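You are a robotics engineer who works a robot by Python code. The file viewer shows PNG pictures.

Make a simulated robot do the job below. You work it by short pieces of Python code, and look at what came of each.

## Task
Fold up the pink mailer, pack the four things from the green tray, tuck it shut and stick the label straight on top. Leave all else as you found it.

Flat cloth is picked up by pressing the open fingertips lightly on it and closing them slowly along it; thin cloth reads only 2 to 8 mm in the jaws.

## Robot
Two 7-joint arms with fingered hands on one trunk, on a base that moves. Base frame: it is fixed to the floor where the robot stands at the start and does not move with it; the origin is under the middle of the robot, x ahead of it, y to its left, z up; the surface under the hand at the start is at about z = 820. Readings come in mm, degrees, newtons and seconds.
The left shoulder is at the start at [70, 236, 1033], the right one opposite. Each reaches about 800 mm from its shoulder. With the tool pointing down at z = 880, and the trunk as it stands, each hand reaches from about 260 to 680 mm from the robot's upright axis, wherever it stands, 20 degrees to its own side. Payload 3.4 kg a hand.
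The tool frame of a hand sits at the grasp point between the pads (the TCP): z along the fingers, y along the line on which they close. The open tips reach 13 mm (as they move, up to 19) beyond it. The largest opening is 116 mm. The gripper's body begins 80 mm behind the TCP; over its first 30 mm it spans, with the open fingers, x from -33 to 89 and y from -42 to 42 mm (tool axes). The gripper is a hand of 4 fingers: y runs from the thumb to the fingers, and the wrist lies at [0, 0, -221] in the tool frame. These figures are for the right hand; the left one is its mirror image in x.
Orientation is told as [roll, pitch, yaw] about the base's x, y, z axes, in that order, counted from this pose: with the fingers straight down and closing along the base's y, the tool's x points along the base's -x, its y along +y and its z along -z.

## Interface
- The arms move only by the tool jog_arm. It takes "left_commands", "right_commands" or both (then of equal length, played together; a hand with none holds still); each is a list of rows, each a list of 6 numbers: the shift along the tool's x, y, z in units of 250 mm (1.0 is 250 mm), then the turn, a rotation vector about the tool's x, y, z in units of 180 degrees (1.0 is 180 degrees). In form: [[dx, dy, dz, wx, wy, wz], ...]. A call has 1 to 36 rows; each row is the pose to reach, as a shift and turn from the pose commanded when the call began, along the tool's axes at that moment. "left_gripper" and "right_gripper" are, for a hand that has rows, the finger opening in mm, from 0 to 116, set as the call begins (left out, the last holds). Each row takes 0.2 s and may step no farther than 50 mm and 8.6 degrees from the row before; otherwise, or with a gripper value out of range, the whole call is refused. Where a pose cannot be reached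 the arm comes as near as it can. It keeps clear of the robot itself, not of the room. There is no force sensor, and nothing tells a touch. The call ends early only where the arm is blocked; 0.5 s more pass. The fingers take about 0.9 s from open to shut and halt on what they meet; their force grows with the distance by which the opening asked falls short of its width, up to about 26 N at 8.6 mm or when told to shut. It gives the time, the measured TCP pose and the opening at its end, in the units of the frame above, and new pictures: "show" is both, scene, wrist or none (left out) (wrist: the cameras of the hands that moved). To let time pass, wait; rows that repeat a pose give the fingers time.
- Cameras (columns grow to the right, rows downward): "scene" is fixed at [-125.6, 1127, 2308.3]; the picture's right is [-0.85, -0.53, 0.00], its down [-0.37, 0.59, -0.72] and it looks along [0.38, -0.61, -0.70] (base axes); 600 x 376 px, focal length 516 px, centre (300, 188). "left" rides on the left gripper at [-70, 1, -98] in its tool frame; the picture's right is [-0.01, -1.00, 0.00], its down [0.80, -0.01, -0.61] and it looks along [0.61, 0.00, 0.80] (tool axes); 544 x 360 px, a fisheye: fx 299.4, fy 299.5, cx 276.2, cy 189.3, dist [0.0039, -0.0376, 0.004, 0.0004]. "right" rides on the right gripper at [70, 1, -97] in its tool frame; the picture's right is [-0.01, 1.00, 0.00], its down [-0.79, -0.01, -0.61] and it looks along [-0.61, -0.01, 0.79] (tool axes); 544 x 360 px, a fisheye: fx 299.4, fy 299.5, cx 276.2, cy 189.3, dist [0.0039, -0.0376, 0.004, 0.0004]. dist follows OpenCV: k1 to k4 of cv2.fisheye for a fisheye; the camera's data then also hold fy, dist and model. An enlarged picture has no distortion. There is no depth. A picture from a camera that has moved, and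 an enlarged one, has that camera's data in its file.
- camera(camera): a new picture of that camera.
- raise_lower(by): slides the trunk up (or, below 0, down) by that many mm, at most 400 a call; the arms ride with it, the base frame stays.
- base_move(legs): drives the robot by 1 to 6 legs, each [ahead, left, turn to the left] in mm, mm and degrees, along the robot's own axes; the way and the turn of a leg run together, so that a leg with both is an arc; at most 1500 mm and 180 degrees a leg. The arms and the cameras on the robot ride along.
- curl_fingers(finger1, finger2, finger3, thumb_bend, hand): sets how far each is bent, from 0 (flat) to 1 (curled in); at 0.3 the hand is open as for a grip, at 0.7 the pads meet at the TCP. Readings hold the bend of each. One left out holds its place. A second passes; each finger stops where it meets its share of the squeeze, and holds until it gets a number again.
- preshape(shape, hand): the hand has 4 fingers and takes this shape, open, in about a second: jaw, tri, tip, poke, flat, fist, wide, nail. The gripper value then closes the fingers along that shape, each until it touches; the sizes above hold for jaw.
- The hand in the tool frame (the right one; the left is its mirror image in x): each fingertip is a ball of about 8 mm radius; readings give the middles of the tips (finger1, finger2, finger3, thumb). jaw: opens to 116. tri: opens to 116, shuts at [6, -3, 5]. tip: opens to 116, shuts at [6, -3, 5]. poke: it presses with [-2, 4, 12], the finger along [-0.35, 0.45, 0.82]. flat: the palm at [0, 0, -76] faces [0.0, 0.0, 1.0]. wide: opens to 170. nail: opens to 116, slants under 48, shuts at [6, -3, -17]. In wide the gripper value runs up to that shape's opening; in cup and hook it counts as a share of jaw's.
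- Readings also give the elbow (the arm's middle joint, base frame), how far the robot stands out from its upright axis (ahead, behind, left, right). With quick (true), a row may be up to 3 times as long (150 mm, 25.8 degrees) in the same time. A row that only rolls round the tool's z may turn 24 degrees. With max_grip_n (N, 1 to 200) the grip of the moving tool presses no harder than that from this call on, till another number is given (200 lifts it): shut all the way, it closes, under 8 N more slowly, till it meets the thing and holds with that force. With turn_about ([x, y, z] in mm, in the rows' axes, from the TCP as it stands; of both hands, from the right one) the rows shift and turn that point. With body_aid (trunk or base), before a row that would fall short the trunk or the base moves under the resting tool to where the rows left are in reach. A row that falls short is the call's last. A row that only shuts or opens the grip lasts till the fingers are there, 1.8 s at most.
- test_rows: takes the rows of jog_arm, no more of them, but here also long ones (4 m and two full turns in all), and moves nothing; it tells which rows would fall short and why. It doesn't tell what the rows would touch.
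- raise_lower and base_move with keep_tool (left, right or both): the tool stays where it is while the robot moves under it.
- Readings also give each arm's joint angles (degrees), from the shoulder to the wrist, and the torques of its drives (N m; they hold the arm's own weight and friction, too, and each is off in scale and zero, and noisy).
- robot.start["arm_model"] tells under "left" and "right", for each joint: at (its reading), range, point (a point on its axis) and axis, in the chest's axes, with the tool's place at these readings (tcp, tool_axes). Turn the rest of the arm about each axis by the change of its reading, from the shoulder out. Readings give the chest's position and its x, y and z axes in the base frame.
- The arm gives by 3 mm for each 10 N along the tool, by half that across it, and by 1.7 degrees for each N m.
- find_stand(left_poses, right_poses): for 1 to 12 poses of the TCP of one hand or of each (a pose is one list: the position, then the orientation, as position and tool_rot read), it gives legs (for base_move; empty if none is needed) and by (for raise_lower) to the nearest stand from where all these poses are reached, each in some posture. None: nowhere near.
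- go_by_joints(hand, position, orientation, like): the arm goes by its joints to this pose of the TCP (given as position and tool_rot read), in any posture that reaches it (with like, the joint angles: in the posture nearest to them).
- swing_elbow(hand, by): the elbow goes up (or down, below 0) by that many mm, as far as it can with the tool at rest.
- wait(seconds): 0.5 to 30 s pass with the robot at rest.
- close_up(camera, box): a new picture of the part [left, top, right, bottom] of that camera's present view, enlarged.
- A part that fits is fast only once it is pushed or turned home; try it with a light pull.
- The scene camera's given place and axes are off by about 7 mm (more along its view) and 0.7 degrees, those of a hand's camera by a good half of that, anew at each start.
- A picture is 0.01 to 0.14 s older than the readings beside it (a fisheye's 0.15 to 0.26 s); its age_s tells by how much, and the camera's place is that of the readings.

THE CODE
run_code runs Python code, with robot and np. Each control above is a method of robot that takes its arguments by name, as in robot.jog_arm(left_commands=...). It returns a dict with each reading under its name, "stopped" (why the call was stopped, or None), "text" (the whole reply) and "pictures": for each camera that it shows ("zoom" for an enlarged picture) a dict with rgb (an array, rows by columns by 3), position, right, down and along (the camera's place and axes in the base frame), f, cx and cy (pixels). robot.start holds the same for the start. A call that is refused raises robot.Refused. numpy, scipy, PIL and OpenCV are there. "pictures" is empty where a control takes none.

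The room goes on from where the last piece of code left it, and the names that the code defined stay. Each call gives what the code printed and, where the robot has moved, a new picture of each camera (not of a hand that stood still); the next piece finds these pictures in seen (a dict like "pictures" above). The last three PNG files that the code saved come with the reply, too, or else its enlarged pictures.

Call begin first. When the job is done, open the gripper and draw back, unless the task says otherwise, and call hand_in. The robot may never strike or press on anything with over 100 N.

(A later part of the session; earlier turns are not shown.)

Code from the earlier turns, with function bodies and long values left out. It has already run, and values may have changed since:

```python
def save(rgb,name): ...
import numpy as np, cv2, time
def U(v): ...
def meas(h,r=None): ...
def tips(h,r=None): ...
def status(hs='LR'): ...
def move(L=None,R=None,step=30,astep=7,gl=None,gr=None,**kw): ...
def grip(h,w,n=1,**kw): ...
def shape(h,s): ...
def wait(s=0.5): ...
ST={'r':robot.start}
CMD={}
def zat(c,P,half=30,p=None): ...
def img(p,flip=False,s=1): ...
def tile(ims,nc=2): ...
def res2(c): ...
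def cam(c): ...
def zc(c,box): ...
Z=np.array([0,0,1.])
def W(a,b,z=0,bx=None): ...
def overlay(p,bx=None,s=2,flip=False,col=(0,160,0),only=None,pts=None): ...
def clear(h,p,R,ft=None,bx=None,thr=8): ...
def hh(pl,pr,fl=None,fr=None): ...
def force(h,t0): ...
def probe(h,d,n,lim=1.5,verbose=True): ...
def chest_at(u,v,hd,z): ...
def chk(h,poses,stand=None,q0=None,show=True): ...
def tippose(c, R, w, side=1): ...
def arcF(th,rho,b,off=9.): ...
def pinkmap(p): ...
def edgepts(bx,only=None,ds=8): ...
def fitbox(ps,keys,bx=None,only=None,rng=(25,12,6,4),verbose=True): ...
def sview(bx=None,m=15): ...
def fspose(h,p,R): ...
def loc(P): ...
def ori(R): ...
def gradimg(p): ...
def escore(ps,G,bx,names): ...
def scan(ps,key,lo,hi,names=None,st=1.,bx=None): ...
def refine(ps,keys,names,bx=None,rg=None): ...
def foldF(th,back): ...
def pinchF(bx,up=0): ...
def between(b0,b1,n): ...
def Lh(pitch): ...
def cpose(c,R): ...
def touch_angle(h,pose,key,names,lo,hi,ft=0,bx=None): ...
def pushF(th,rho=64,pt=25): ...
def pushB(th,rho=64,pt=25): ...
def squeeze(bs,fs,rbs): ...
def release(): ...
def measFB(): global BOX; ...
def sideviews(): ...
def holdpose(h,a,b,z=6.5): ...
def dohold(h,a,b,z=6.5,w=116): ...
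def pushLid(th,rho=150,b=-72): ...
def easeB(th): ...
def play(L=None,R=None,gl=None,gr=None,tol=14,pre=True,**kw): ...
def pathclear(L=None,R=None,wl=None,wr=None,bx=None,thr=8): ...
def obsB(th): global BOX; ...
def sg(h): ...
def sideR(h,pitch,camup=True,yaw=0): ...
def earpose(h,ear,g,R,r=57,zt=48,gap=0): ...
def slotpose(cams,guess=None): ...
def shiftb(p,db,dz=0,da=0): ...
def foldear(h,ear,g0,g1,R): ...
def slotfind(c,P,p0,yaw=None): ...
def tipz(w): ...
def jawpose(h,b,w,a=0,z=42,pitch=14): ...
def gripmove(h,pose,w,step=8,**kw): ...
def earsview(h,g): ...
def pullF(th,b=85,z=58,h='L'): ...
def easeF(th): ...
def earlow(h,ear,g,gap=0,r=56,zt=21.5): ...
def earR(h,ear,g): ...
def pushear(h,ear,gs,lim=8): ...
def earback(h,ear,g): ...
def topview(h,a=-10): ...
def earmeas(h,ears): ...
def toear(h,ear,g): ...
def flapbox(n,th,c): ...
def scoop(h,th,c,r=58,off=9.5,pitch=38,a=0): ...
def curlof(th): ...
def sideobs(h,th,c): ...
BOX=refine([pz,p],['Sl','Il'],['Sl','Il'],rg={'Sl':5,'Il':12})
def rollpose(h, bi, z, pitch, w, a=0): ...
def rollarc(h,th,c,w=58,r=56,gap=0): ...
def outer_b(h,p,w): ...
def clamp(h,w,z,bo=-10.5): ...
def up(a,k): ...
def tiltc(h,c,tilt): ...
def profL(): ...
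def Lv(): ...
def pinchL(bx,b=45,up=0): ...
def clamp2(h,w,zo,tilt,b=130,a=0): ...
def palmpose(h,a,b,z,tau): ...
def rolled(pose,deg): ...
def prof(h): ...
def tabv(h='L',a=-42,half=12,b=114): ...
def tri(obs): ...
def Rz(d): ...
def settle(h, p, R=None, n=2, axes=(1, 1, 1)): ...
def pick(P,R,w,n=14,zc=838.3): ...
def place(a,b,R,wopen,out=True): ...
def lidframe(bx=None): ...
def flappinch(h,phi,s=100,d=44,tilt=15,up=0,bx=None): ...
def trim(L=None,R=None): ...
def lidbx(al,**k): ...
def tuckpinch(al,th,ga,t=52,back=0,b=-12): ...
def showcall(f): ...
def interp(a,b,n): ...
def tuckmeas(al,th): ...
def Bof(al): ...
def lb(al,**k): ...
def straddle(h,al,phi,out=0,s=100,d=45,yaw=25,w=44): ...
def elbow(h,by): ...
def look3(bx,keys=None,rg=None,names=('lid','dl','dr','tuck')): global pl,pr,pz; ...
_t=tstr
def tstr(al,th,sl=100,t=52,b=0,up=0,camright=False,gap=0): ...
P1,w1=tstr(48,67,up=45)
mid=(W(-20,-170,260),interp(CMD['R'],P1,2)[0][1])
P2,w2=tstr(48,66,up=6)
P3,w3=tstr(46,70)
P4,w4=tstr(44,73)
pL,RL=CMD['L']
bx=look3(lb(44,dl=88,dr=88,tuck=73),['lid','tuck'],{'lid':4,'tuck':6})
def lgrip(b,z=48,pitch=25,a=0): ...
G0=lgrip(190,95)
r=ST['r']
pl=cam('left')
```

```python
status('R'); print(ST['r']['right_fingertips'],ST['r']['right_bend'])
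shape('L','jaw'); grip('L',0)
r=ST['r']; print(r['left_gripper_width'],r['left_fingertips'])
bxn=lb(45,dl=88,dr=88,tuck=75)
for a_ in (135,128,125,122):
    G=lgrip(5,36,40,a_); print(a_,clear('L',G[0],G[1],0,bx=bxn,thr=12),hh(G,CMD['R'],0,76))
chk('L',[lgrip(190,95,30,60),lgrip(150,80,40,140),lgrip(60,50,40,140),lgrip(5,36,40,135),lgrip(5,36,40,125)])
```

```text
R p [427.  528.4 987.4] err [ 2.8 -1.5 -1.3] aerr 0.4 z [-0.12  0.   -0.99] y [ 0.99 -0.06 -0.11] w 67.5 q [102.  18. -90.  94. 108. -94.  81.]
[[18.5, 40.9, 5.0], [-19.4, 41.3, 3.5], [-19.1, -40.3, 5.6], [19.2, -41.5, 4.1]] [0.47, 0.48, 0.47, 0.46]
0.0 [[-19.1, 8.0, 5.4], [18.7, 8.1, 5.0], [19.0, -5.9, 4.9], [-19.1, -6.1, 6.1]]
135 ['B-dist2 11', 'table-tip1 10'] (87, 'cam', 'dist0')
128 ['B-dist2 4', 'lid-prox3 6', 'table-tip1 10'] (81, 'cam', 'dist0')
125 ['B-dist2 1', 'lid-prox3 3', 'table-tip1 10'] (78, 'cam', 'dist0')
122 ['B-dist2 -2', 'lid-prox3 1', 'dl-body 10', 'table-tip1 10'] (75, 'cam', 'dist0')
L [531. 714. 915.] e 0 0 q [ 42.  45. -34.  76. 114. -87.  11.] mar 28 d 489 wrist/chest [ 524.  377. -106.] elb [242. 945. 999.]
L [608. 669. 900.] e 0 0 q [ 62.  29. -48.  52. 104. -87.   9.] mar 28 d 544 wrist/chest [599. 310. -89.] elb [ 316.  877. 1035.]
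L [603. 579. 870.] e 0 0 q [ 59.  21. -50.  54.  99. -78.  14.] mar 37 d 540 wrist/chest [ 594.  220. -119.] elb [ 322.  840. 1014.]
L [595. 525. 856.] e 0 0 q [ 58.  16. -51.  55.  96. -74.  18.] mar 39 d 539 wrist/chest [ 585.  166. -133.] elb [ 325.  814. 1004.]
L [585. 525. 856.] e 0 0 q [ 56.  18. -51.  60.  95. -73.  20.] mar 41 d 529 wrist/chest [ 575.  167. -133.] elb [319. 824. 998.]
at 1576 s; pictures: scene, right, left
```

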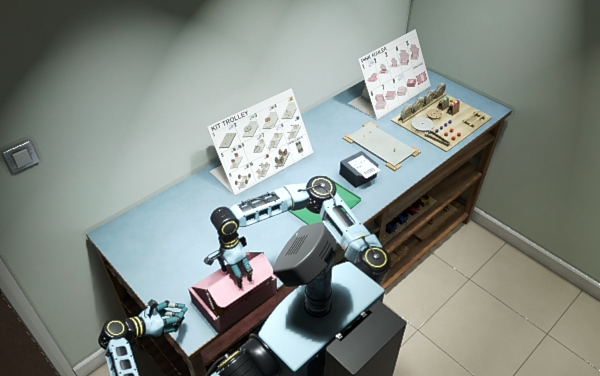

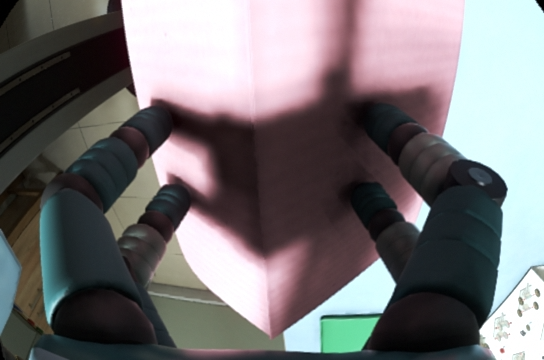

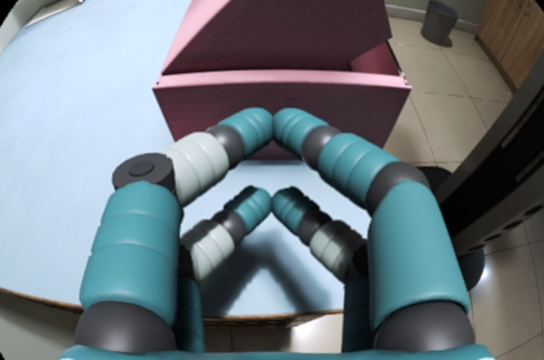

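```python
grip('R',71); status('R')
move(L=[lgrip(190,95,30,60),lgrip(160,80,40,145),lgrip(60,52,40,142)],step=25)
status('R')
trim(L=lgrip(60,52,40,142))
bx=look3(lb(45,dl=88,dr=88,tuck=84),['u','yaw','lid','tuck'],{'u':5,'yaw':1.5,'lid':4,'tuck':10},names=('lid','tuck','F','B','Ml'))
status()
```

```text
R p [426.9 528.4 987.4] err [ 2.7 -1.5 -1.3] aerr 0.4 z [-0.12  0.   -0.99] y [ 0.99 -0.06 -0.11] w 64.2 q [102.  18. -90.  94. 108. -94.  81.]
R p [426.5 528.1 987.4] err [ 2.2 -1.9 -1.3] aerr 0.1 z [-0.12  0.01 -0.99] y [ 0.99 -0.06 -0.12] w 68.1 q [102.  18. -90.  94. 108. -94.  81.]
trim [('L', array([-1.5, -0.2, -0.3]))]
refine {'u': 457.62, 'yaw': -3.03, 'lid': 46.25, 'tuck': 75.25}
L p [603.4 578.9 871.7] err [-1.5 -0.2 -0.3] aerr 0.1 z [-0.05 -0.77 -0.64] y [ 1.   -0.06 -0.  ] w 0.0 q [ 58.  20. -46.  55.  96. -80.  15.]
R p [426.5 528.  987.4] err [ 2.3 -2.  -1.3] aerr 0.1 z [-0.12  0.01 -0.99] y [ 0.99 -0.06 -0.12] w 68.1 q [102.  18. -90.  94. 108. -94.  81.]
at 1581 s; pictures: scene, right, left, a.png, c.png
```

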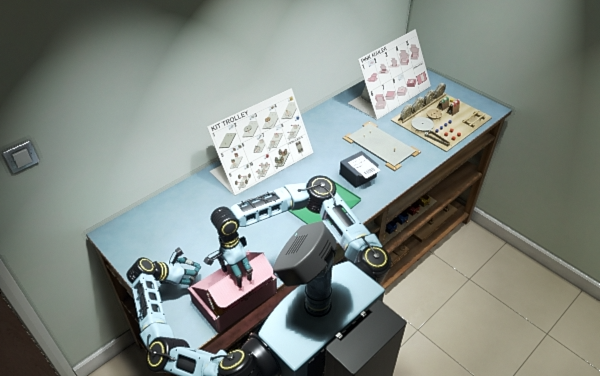

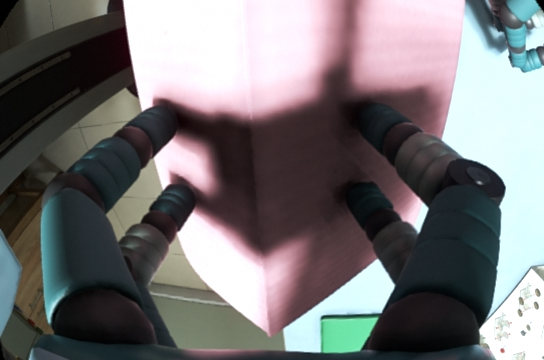

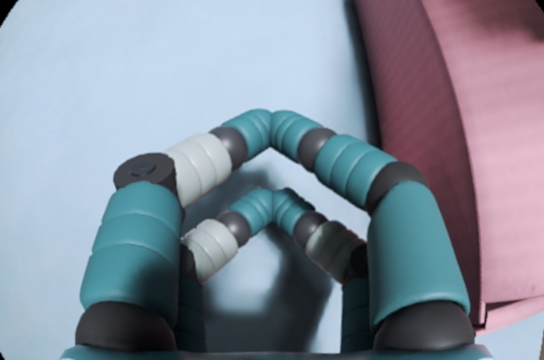

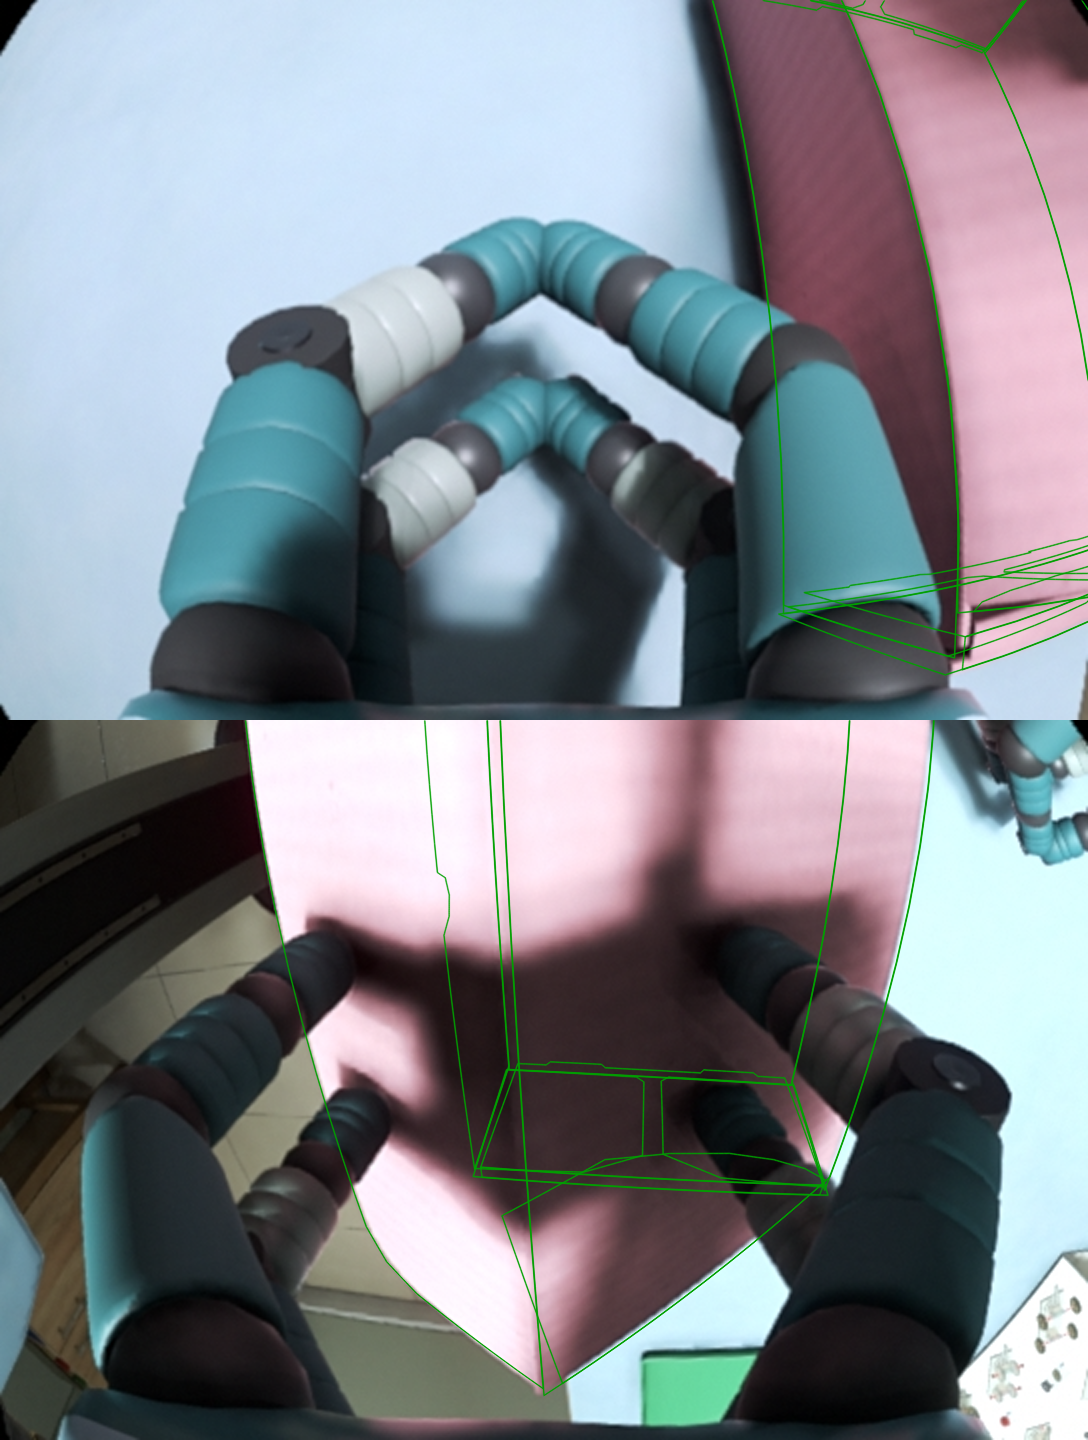

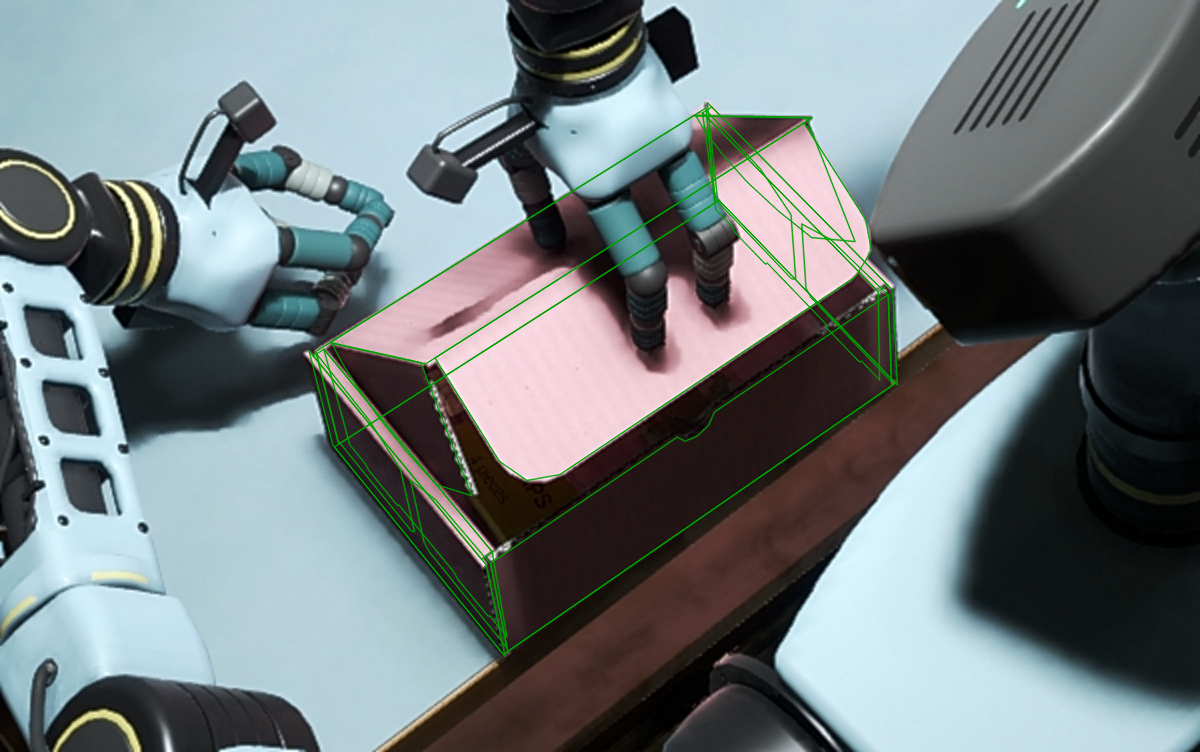

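```python
BOX.update(u=457.6,yaw=-3.1,lid=46.2,tuck=75)
move(L=[lgrip(15,38,40,136),lgrip(15,38,40,128)],step=10)
print(settle('L',lgrip(15,38,40,128)[0],lgrip(15,38,40,128)[1]))
move(L=(CMD['L'][0]+ori(np.eye(3))@np.array([-2.5,0,0]),CMD['L'][1]),step=2); wait(0.5)
print(loc(meas('L')[0]).round(1))
def tuckrel(al,th):
    o,es,eb,en=lidframe(lb(al)); f=np.radians(th); et=es*np.cos(f)+en*np.sin(f); nt=es*np.sin(f)-en*np.cos(f)
    for q in tips('R'):
        print(' lid s %.1f n %.1f | tuck t %.1f n %.1f | b %.1f'%((q-o)@es,-(q-o)@en,(q-o-150*es)@et,(q-o-150*es)@nt,(q-o)@eb))
bx=look3(lb(43.3,dl=88,dr=88,tuck=75),['u','lid','tuck'],{'u':3,'lid':3,'tuck':6},names=('lid','tuck','F','B','Ml'))
tuckrel(89.5-bx['lid'],bx['tuck']); status()
```

```text
[ 0.15910611  1.27814444 -0.4       ]
[126.3  14.4  38.2]
refine {'u': 458.17, 'lid': 46.39, 'tuck': 75.0}
 lid s 100.1 n 9.0 | tuck t -21.7 n -45.9 | b 16.8
 lid s 99.6 n 9.2 | tuck t -21.9 n -46.3 | b -21.2
 lid s 166.9 n -39.6 | tuck t 42.6 n 6.0 | b -20.6
 lid s 167.6 n -40.8 | tuck t 43.9 n 6.4 | b 17.3
L p [584.5 535.4 858.2] err [-0.1 -0.6  0.1] aerr 0.5 z [-0.04 -0.76 -0.65] y [ 1.   -0.05 -0.  ] w 0.0 q [ 54.  19. -48.  63.  92. -74.  22.]
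R p [426.5 527.9 987.4] err [ 2.3 -2.1 -1.3] aerr 0.4 z [-0.12  0.   -0.99] y [ 0.99 -0.06 -0.12] w 68.3 q [102.  18. -90.  94. 108. -94.  81.]
at 1586 s; pictures: scene, left, a.png, c.png
```

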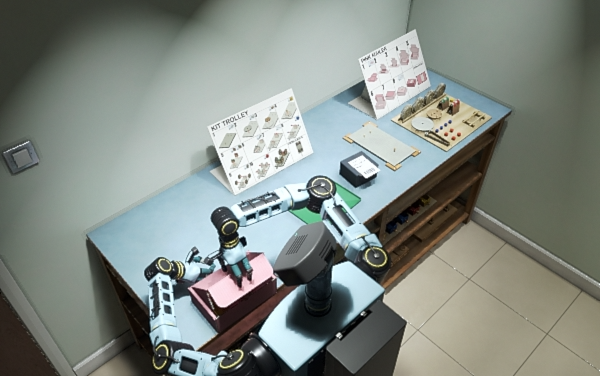

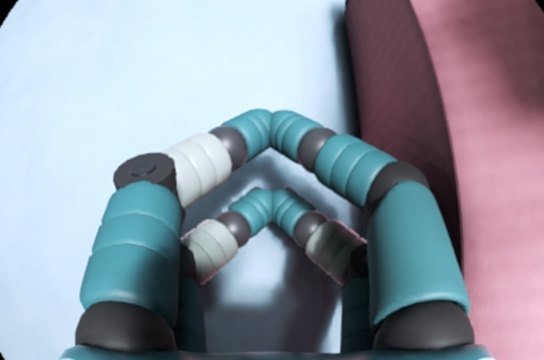

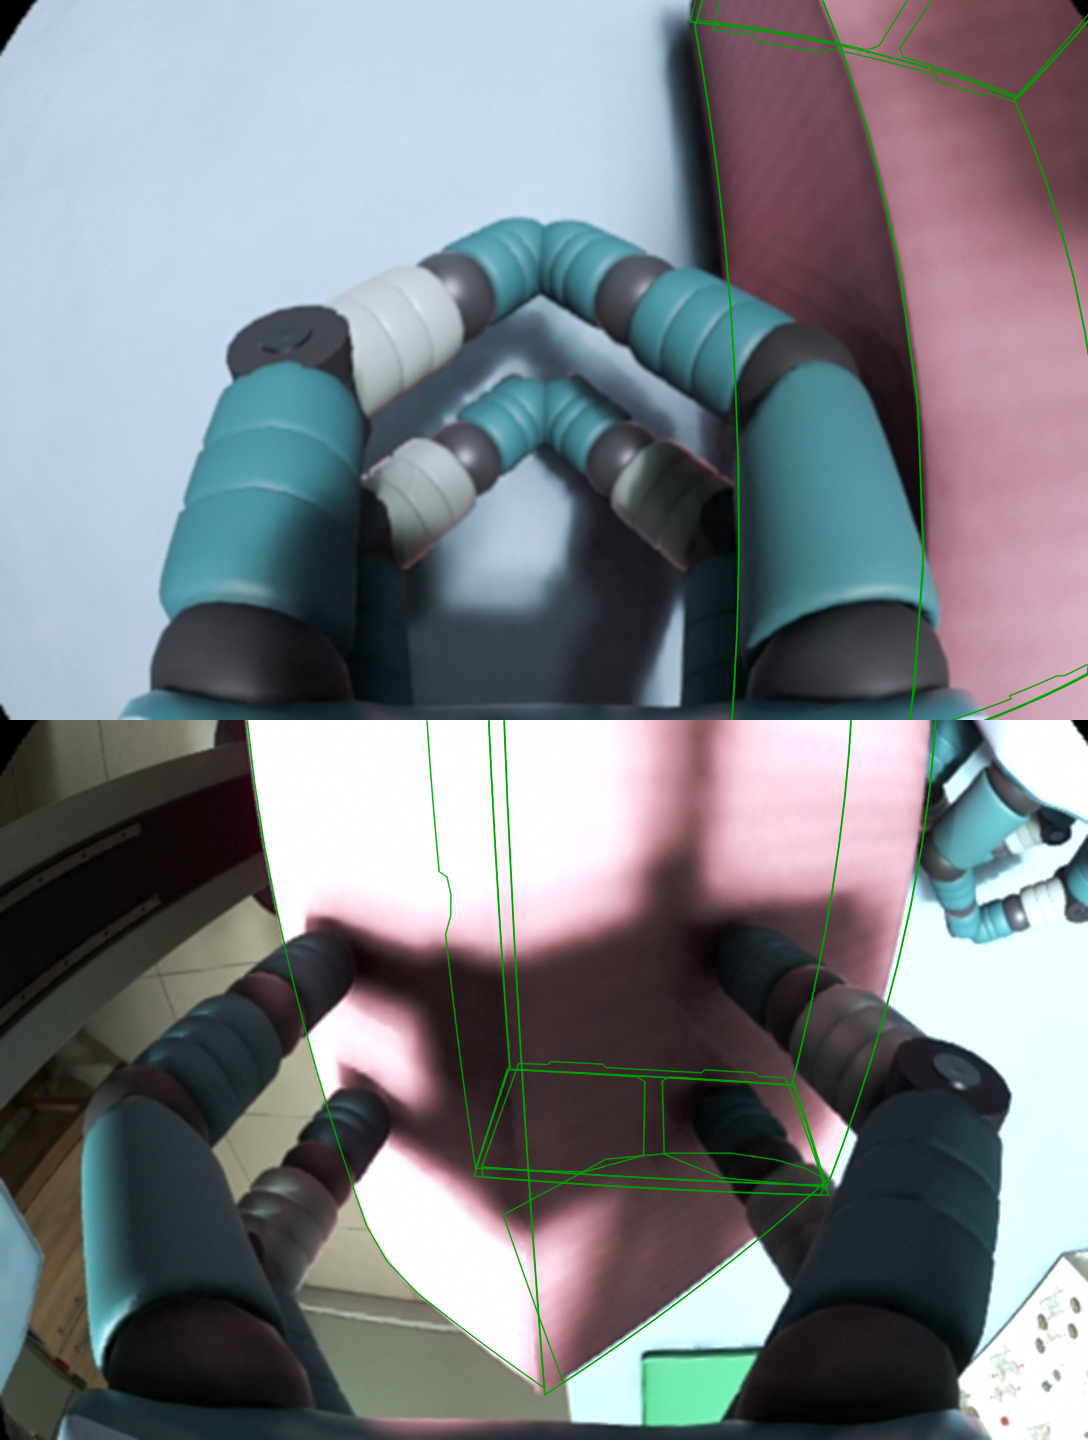

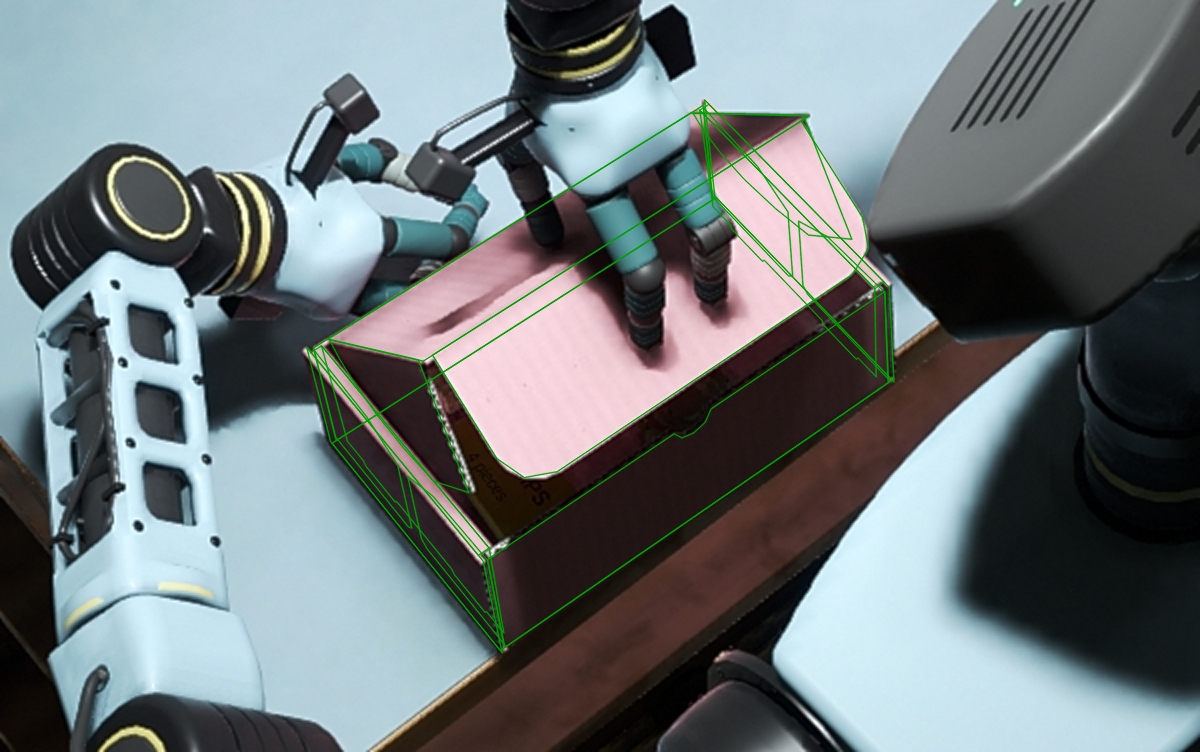

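```python
from scipy.optimize import brentq
BOX.update(u=458.2)
def tfix(al,th,t=44,nl=10,nt_=6.8,D=83.5,b=-2):
    o,es,eb,en=lidframe(lb(al)); f=np.radians(th); et=es*np.cos(f)+en*np.sin(f); nt=es*np.sin(f)-en*np.cos(f)
    c2=o+es*150+et*t+nt*nt_+eb*b
    sl=brentq(lambda s:np.linalg.norm(o+es*s-en*nl+eb*b-c2)-D,20,140)
    c1=o+es*sl-en*nl+eb*b; y=U(c1-c2); x=eb; z=np.cross(x,y)
    if z[2]>0: y=-y; z=-z
    return ((c1+c2)/2-z*5,np.stack([x,y,z],1)),sl
off=meas('R')[0]-CMD['R'][0]
seq=[(43.1,75,43.3,9),(42.5,81,43.5,10),(41.5,88,44,10.5),(40,94,44.5,10.5),(37.5,100,45,10.5)]
P=[]
for al,th,t,nl in seq:
    (p,Rm),sl=tfix(al,th,t,nl); print(al,th,round(sl),loc(p).round(1),Rm[:,2].round(2),hh(CMD['L'],(p,Rm),0,68)); P.append((p-off,Rm))
print(loc(meas('R')[0]).round(1))
move(R=P[1:],step=3,astep=2.5)
wait(0.5); status()
bx=look3(lb(37.5,dl=88,dr=88,tuck=99),['u','lid','tuck'],{'u':4,'lid':4,'tuck':8},names=('lid','tuck','F','B','Ml'))
tuckrel(89.5-bx['lid'],bx['tuck'])
```

```text
43.1 75 100 [-32.   -2.  167.5] [-0.12  0.01 -0.99] (78, 'cam', 'dist0')
42.5 81 98 [-31.1  -2.  163.9] [-0.07  0.   -1.  ] (79, 'cam', 'dist0')
41.5 88 95 [-29.9  -2.  158.7] [-0.02  0.   -1.  ] (79, 'cam', 'dist0')
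40 94 91 [-29.2  -2.  152.8] [ 0.03 -0.   -1.  ] (79, 'cam', 'dist0')
37.5 100 87 [-28.8  -2.  145.2] [ 0.08 -0.   -1.  ] (79, 'cam', 'dist0')
[-31.6  -1.6 167.4]
L p [584.5 535.4 858.3] err [-0.1 -0.6  0.2] aerr 0.5 z [-0.04 -0.76 -0.65] y [ 1.   -0.05 -0.  ] w 0.0 q [ 54.  19. -48.  63.  92. -74.  22.]
R p [427.6 526.4 966.9] err [ 0.6 -3.   0.5] aerr 0.1 z [ 0.08 -0.01 -1.  ] y [ 1.   -0.05  0.08] w 69.1 q [103.  20. -93. 104.  97. -88.  88.]
refine {'u': 462.45, 'lid': 54.25, 'tuck': 89.0}
 lid s 89.3 n 13.6 | tuck t -14.6 n -60.4 | b 15.6
 lid s 88.7 n 13.8 | tuck t -14.8 n -61.0 | b -22.4
 lid s 154.0 n -39.3 | tuck t 39.4 n 3.3 | b -21.7
 lid s 154.6 n -41.0 | tuck t 41.0 n 3.9 | b 16.6
at 1589 s; pictures: scene, right, a.png, c.png
```

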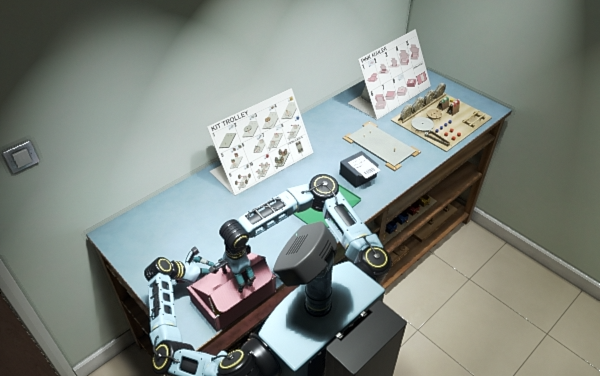

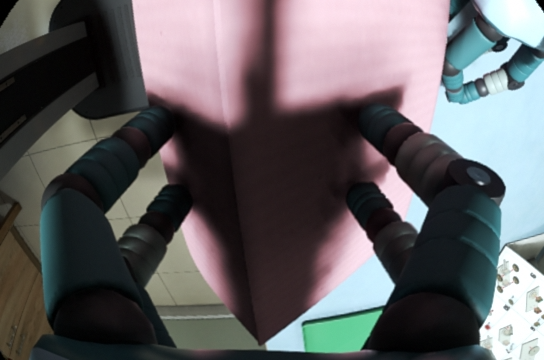

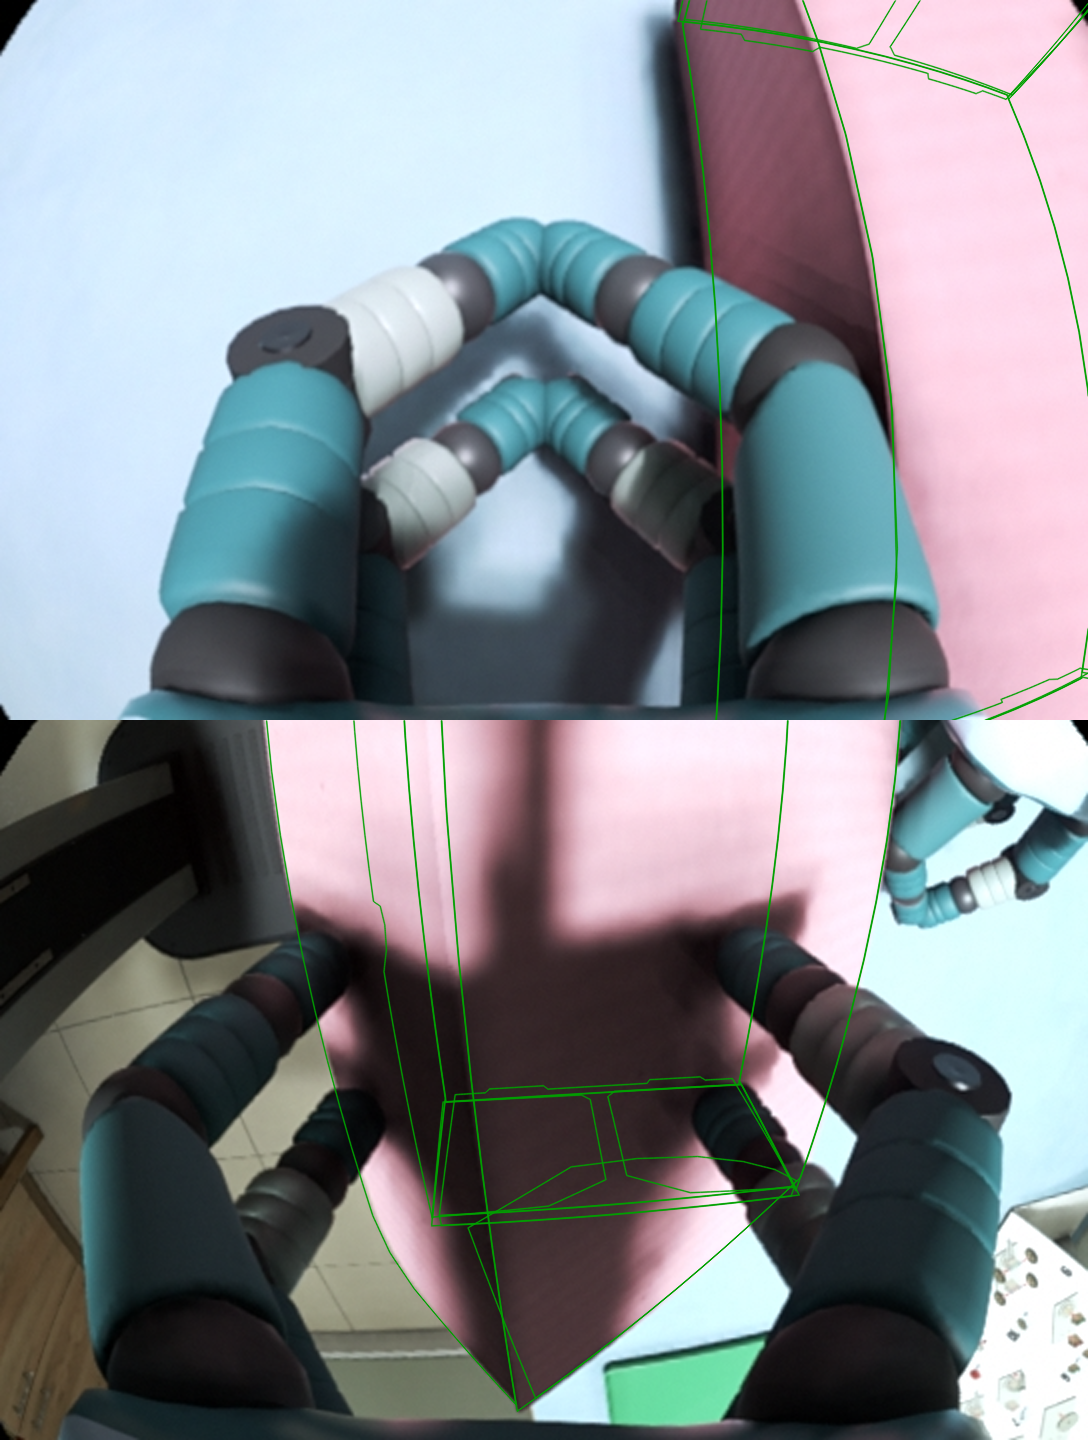

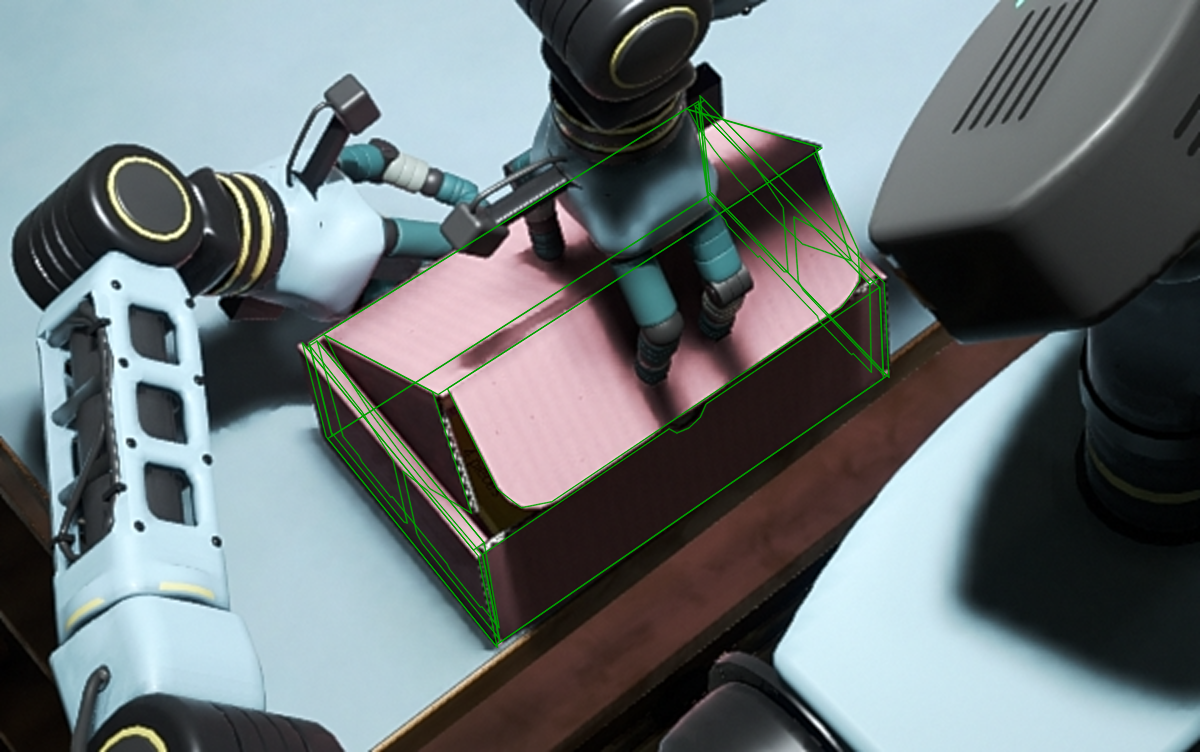

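```python
BOX.update(u=462.4)
def tgo(seq,**k):
    off=meas('R')[0]-CMD['R'][0]; P=[]
    for al,th,t,nl,nt_ in seq:
        (p,Rm),sl=tfix(al,th,t,nl,nt_,D=84.5,b=-3); print(al,th,round(sl),loc(p).round(1),Rm[:,2].round(2)); P.append((p-off,Rm))
    print('from',loc(meas('R')[0]).round(1))
    move(R=P,step=2.5,astep=2.5); wait(0.5); status()
tgo([(35.3,94,40.5,13,3.5),(35,99,40.5,13,3.2),(34.7,103,41,13,3)])
bx=look3(lb(34.5,dl=88,dr=88,tuck=100),['u','lid','tuck'],{'u':3,'lid':4,'tuck':8},names=('lid','tuck','F','B','Ml'))
tuckrel(89.5-bx['lid'],bx['tuck'])
```

```text
35.3 94 85 [-28.9  -3.  144.2] [ 0.07 -0.   -1.  ]
35 99 81 [-26.   -3.  141.5] [ 0.07 -0.   -1.  ]
34.7 103 78 [-23.8  -3.  139.1] [ 0.08 -0.   -1.  ]
from [-34.6  -3.2 146.9]
L p [584.7 535.4 858.4] err [ 0.1 -0.5  0.3] aerr 0.3 z [-0.04 -0.76 -0.65] y [ 1.   -0.05 -0.  ] w 0.0 q [ 54.  18. -48.  62.  92. -74.  21.]
R p [437.4 525.3 959.3] err [-0.5 -3.7  0.6] aerr 0.4 z [ 0.07 -0.   -1.  ] y [ 1.   -0.05  0.07] w 70.4 q [102.  19. -94. 102.  96. -88.  86.]
refine {'u': 464.27, 'lid': 55.0, 'tuck': 102.0}
 lid s 80.1 n 11.4 | tuck t 3.4 n -70.7 | b 14.8
 lid s 79.5 n 11.5 | tuck t 3.4 n -71.4 | b -23.2
 lid s 146.5 n -41.4 | tuck t 41.3 n 5.2 | b -22.9
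 lid s 146.7 n -41.1 | tuck t 40.9 n 5.3 | b 15.3
at 1591 s; pictures: scene, right, a.png, c.png
```

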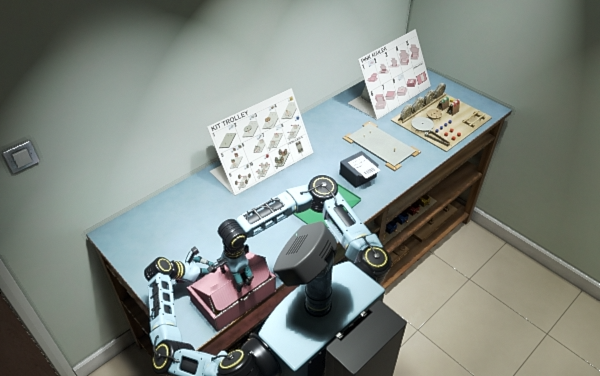

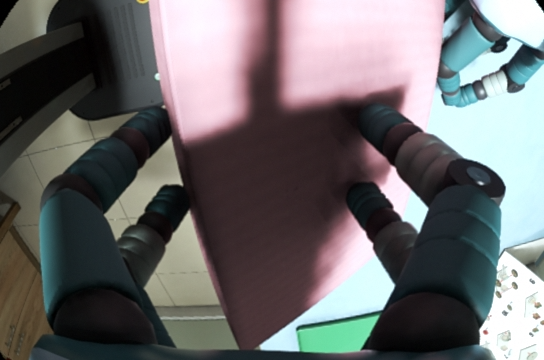

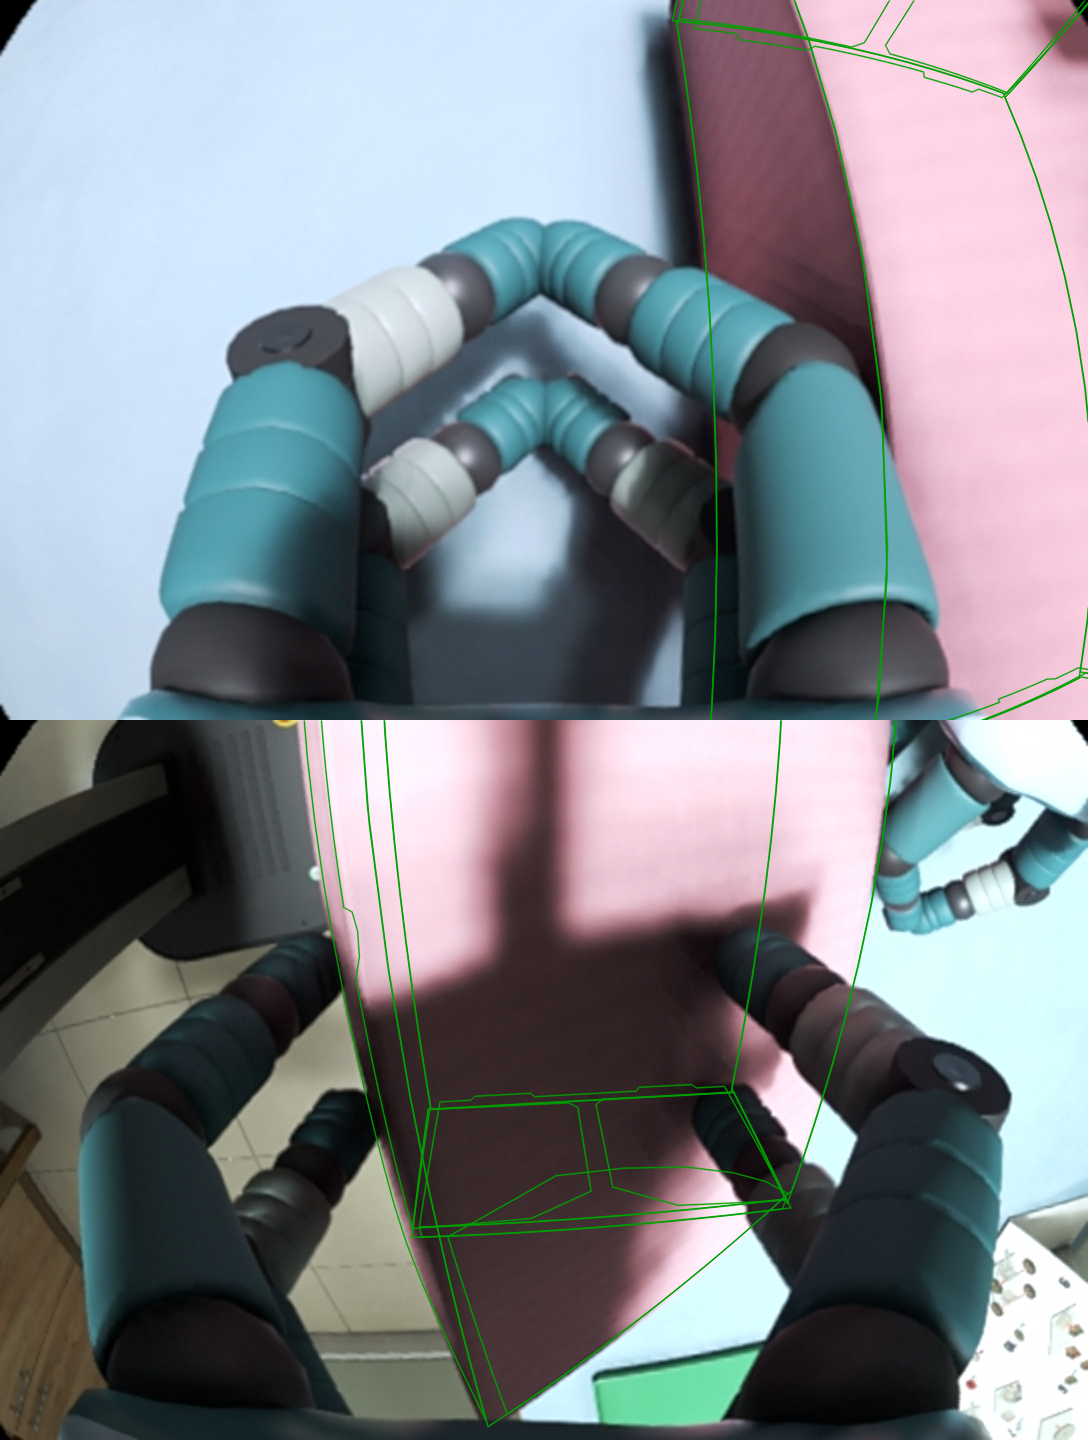

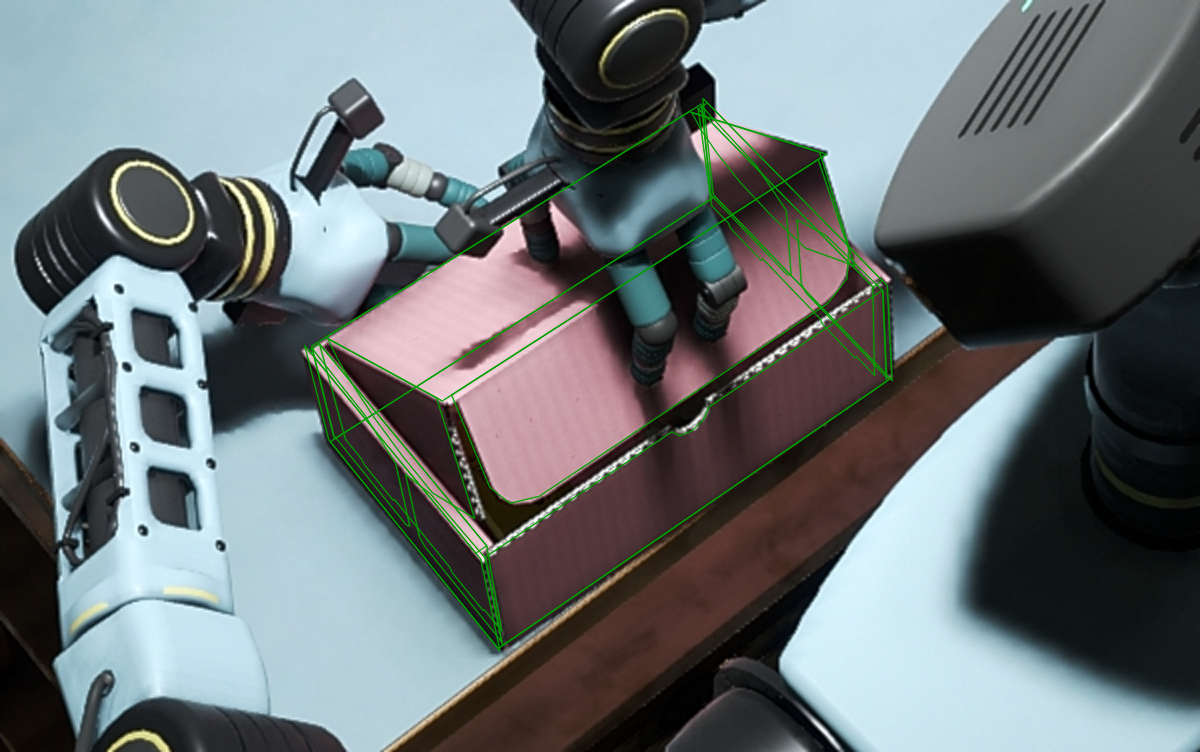

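```python
BOX.update(u=464.3)
tgo([(34,104.5,41,11.5,5),(32.5,106.5,41,11.5,5),(31,107,41,11.5,5)])
bx=look3(lb(31,dl=88,dr=88,tuck=106),['u','lid','tuck'],{'u':3,'lid':4,'tuck':6},names=('lid','tuck','F','B','Ml'))
tuckrel(89.5-bx['lid'],bx['tuck'])
zr=zc('right',[100,0,280,120]); zs=zat('scene',W(-76,60,85),20)
save(tile([img(zr,s=2),img(zs,s=2)],1),'b.png')
```

```text
34 104.5 78 [-25.2  -3.  137.4] [ 0.08 -0.   -1.  ]
32.5 106.5 77 [-25.3  -3.  134. ] [ 0.1  -0.01 -1.  ]
31 107 76 [-26.3  -3.  131.2] [ 0.12 -0.01 -0.99]
from [-26.8  -3.9 139.3]
L p [584.7 535.4 858.4] err [ 0.1 -0.5  0.3] aerr 0.2 z [-0.04 -0.76 -0.65] y [ 1.   -0.05 -0.  ] w 0.0 q [ 54.  18. -48.  62.  92. -74.  21.]
R p [437.7 525.7 951.1] err [-0.8 -4.2  0.5] aerr 0.2 z [ 0.12 -0.01 -0.99] y [ 0.99 -0.05  0.12] w 70.4 q [102.  19. -95. 104.  93. -86.  88.]
refine {'u': 463.36, 'lid': 58.25, 'tuck': 103.0}
 lid s 77.4 n 9.7 | tuck t 6.9 n -72.9 | b 15.2
 lid s 76.7 n 9.9 | tuck t 6.9 n -73.6 | b -22.8
 lid s 144.3 n -42.3 | tuck t 42.5 n 4.0 | b -22.7
 lid s 144.6 n -42.1 | tuck t 42.2 n 4.2 | b 15.5
at 1593 s; pictures: scene, right, a.png, c.png
```

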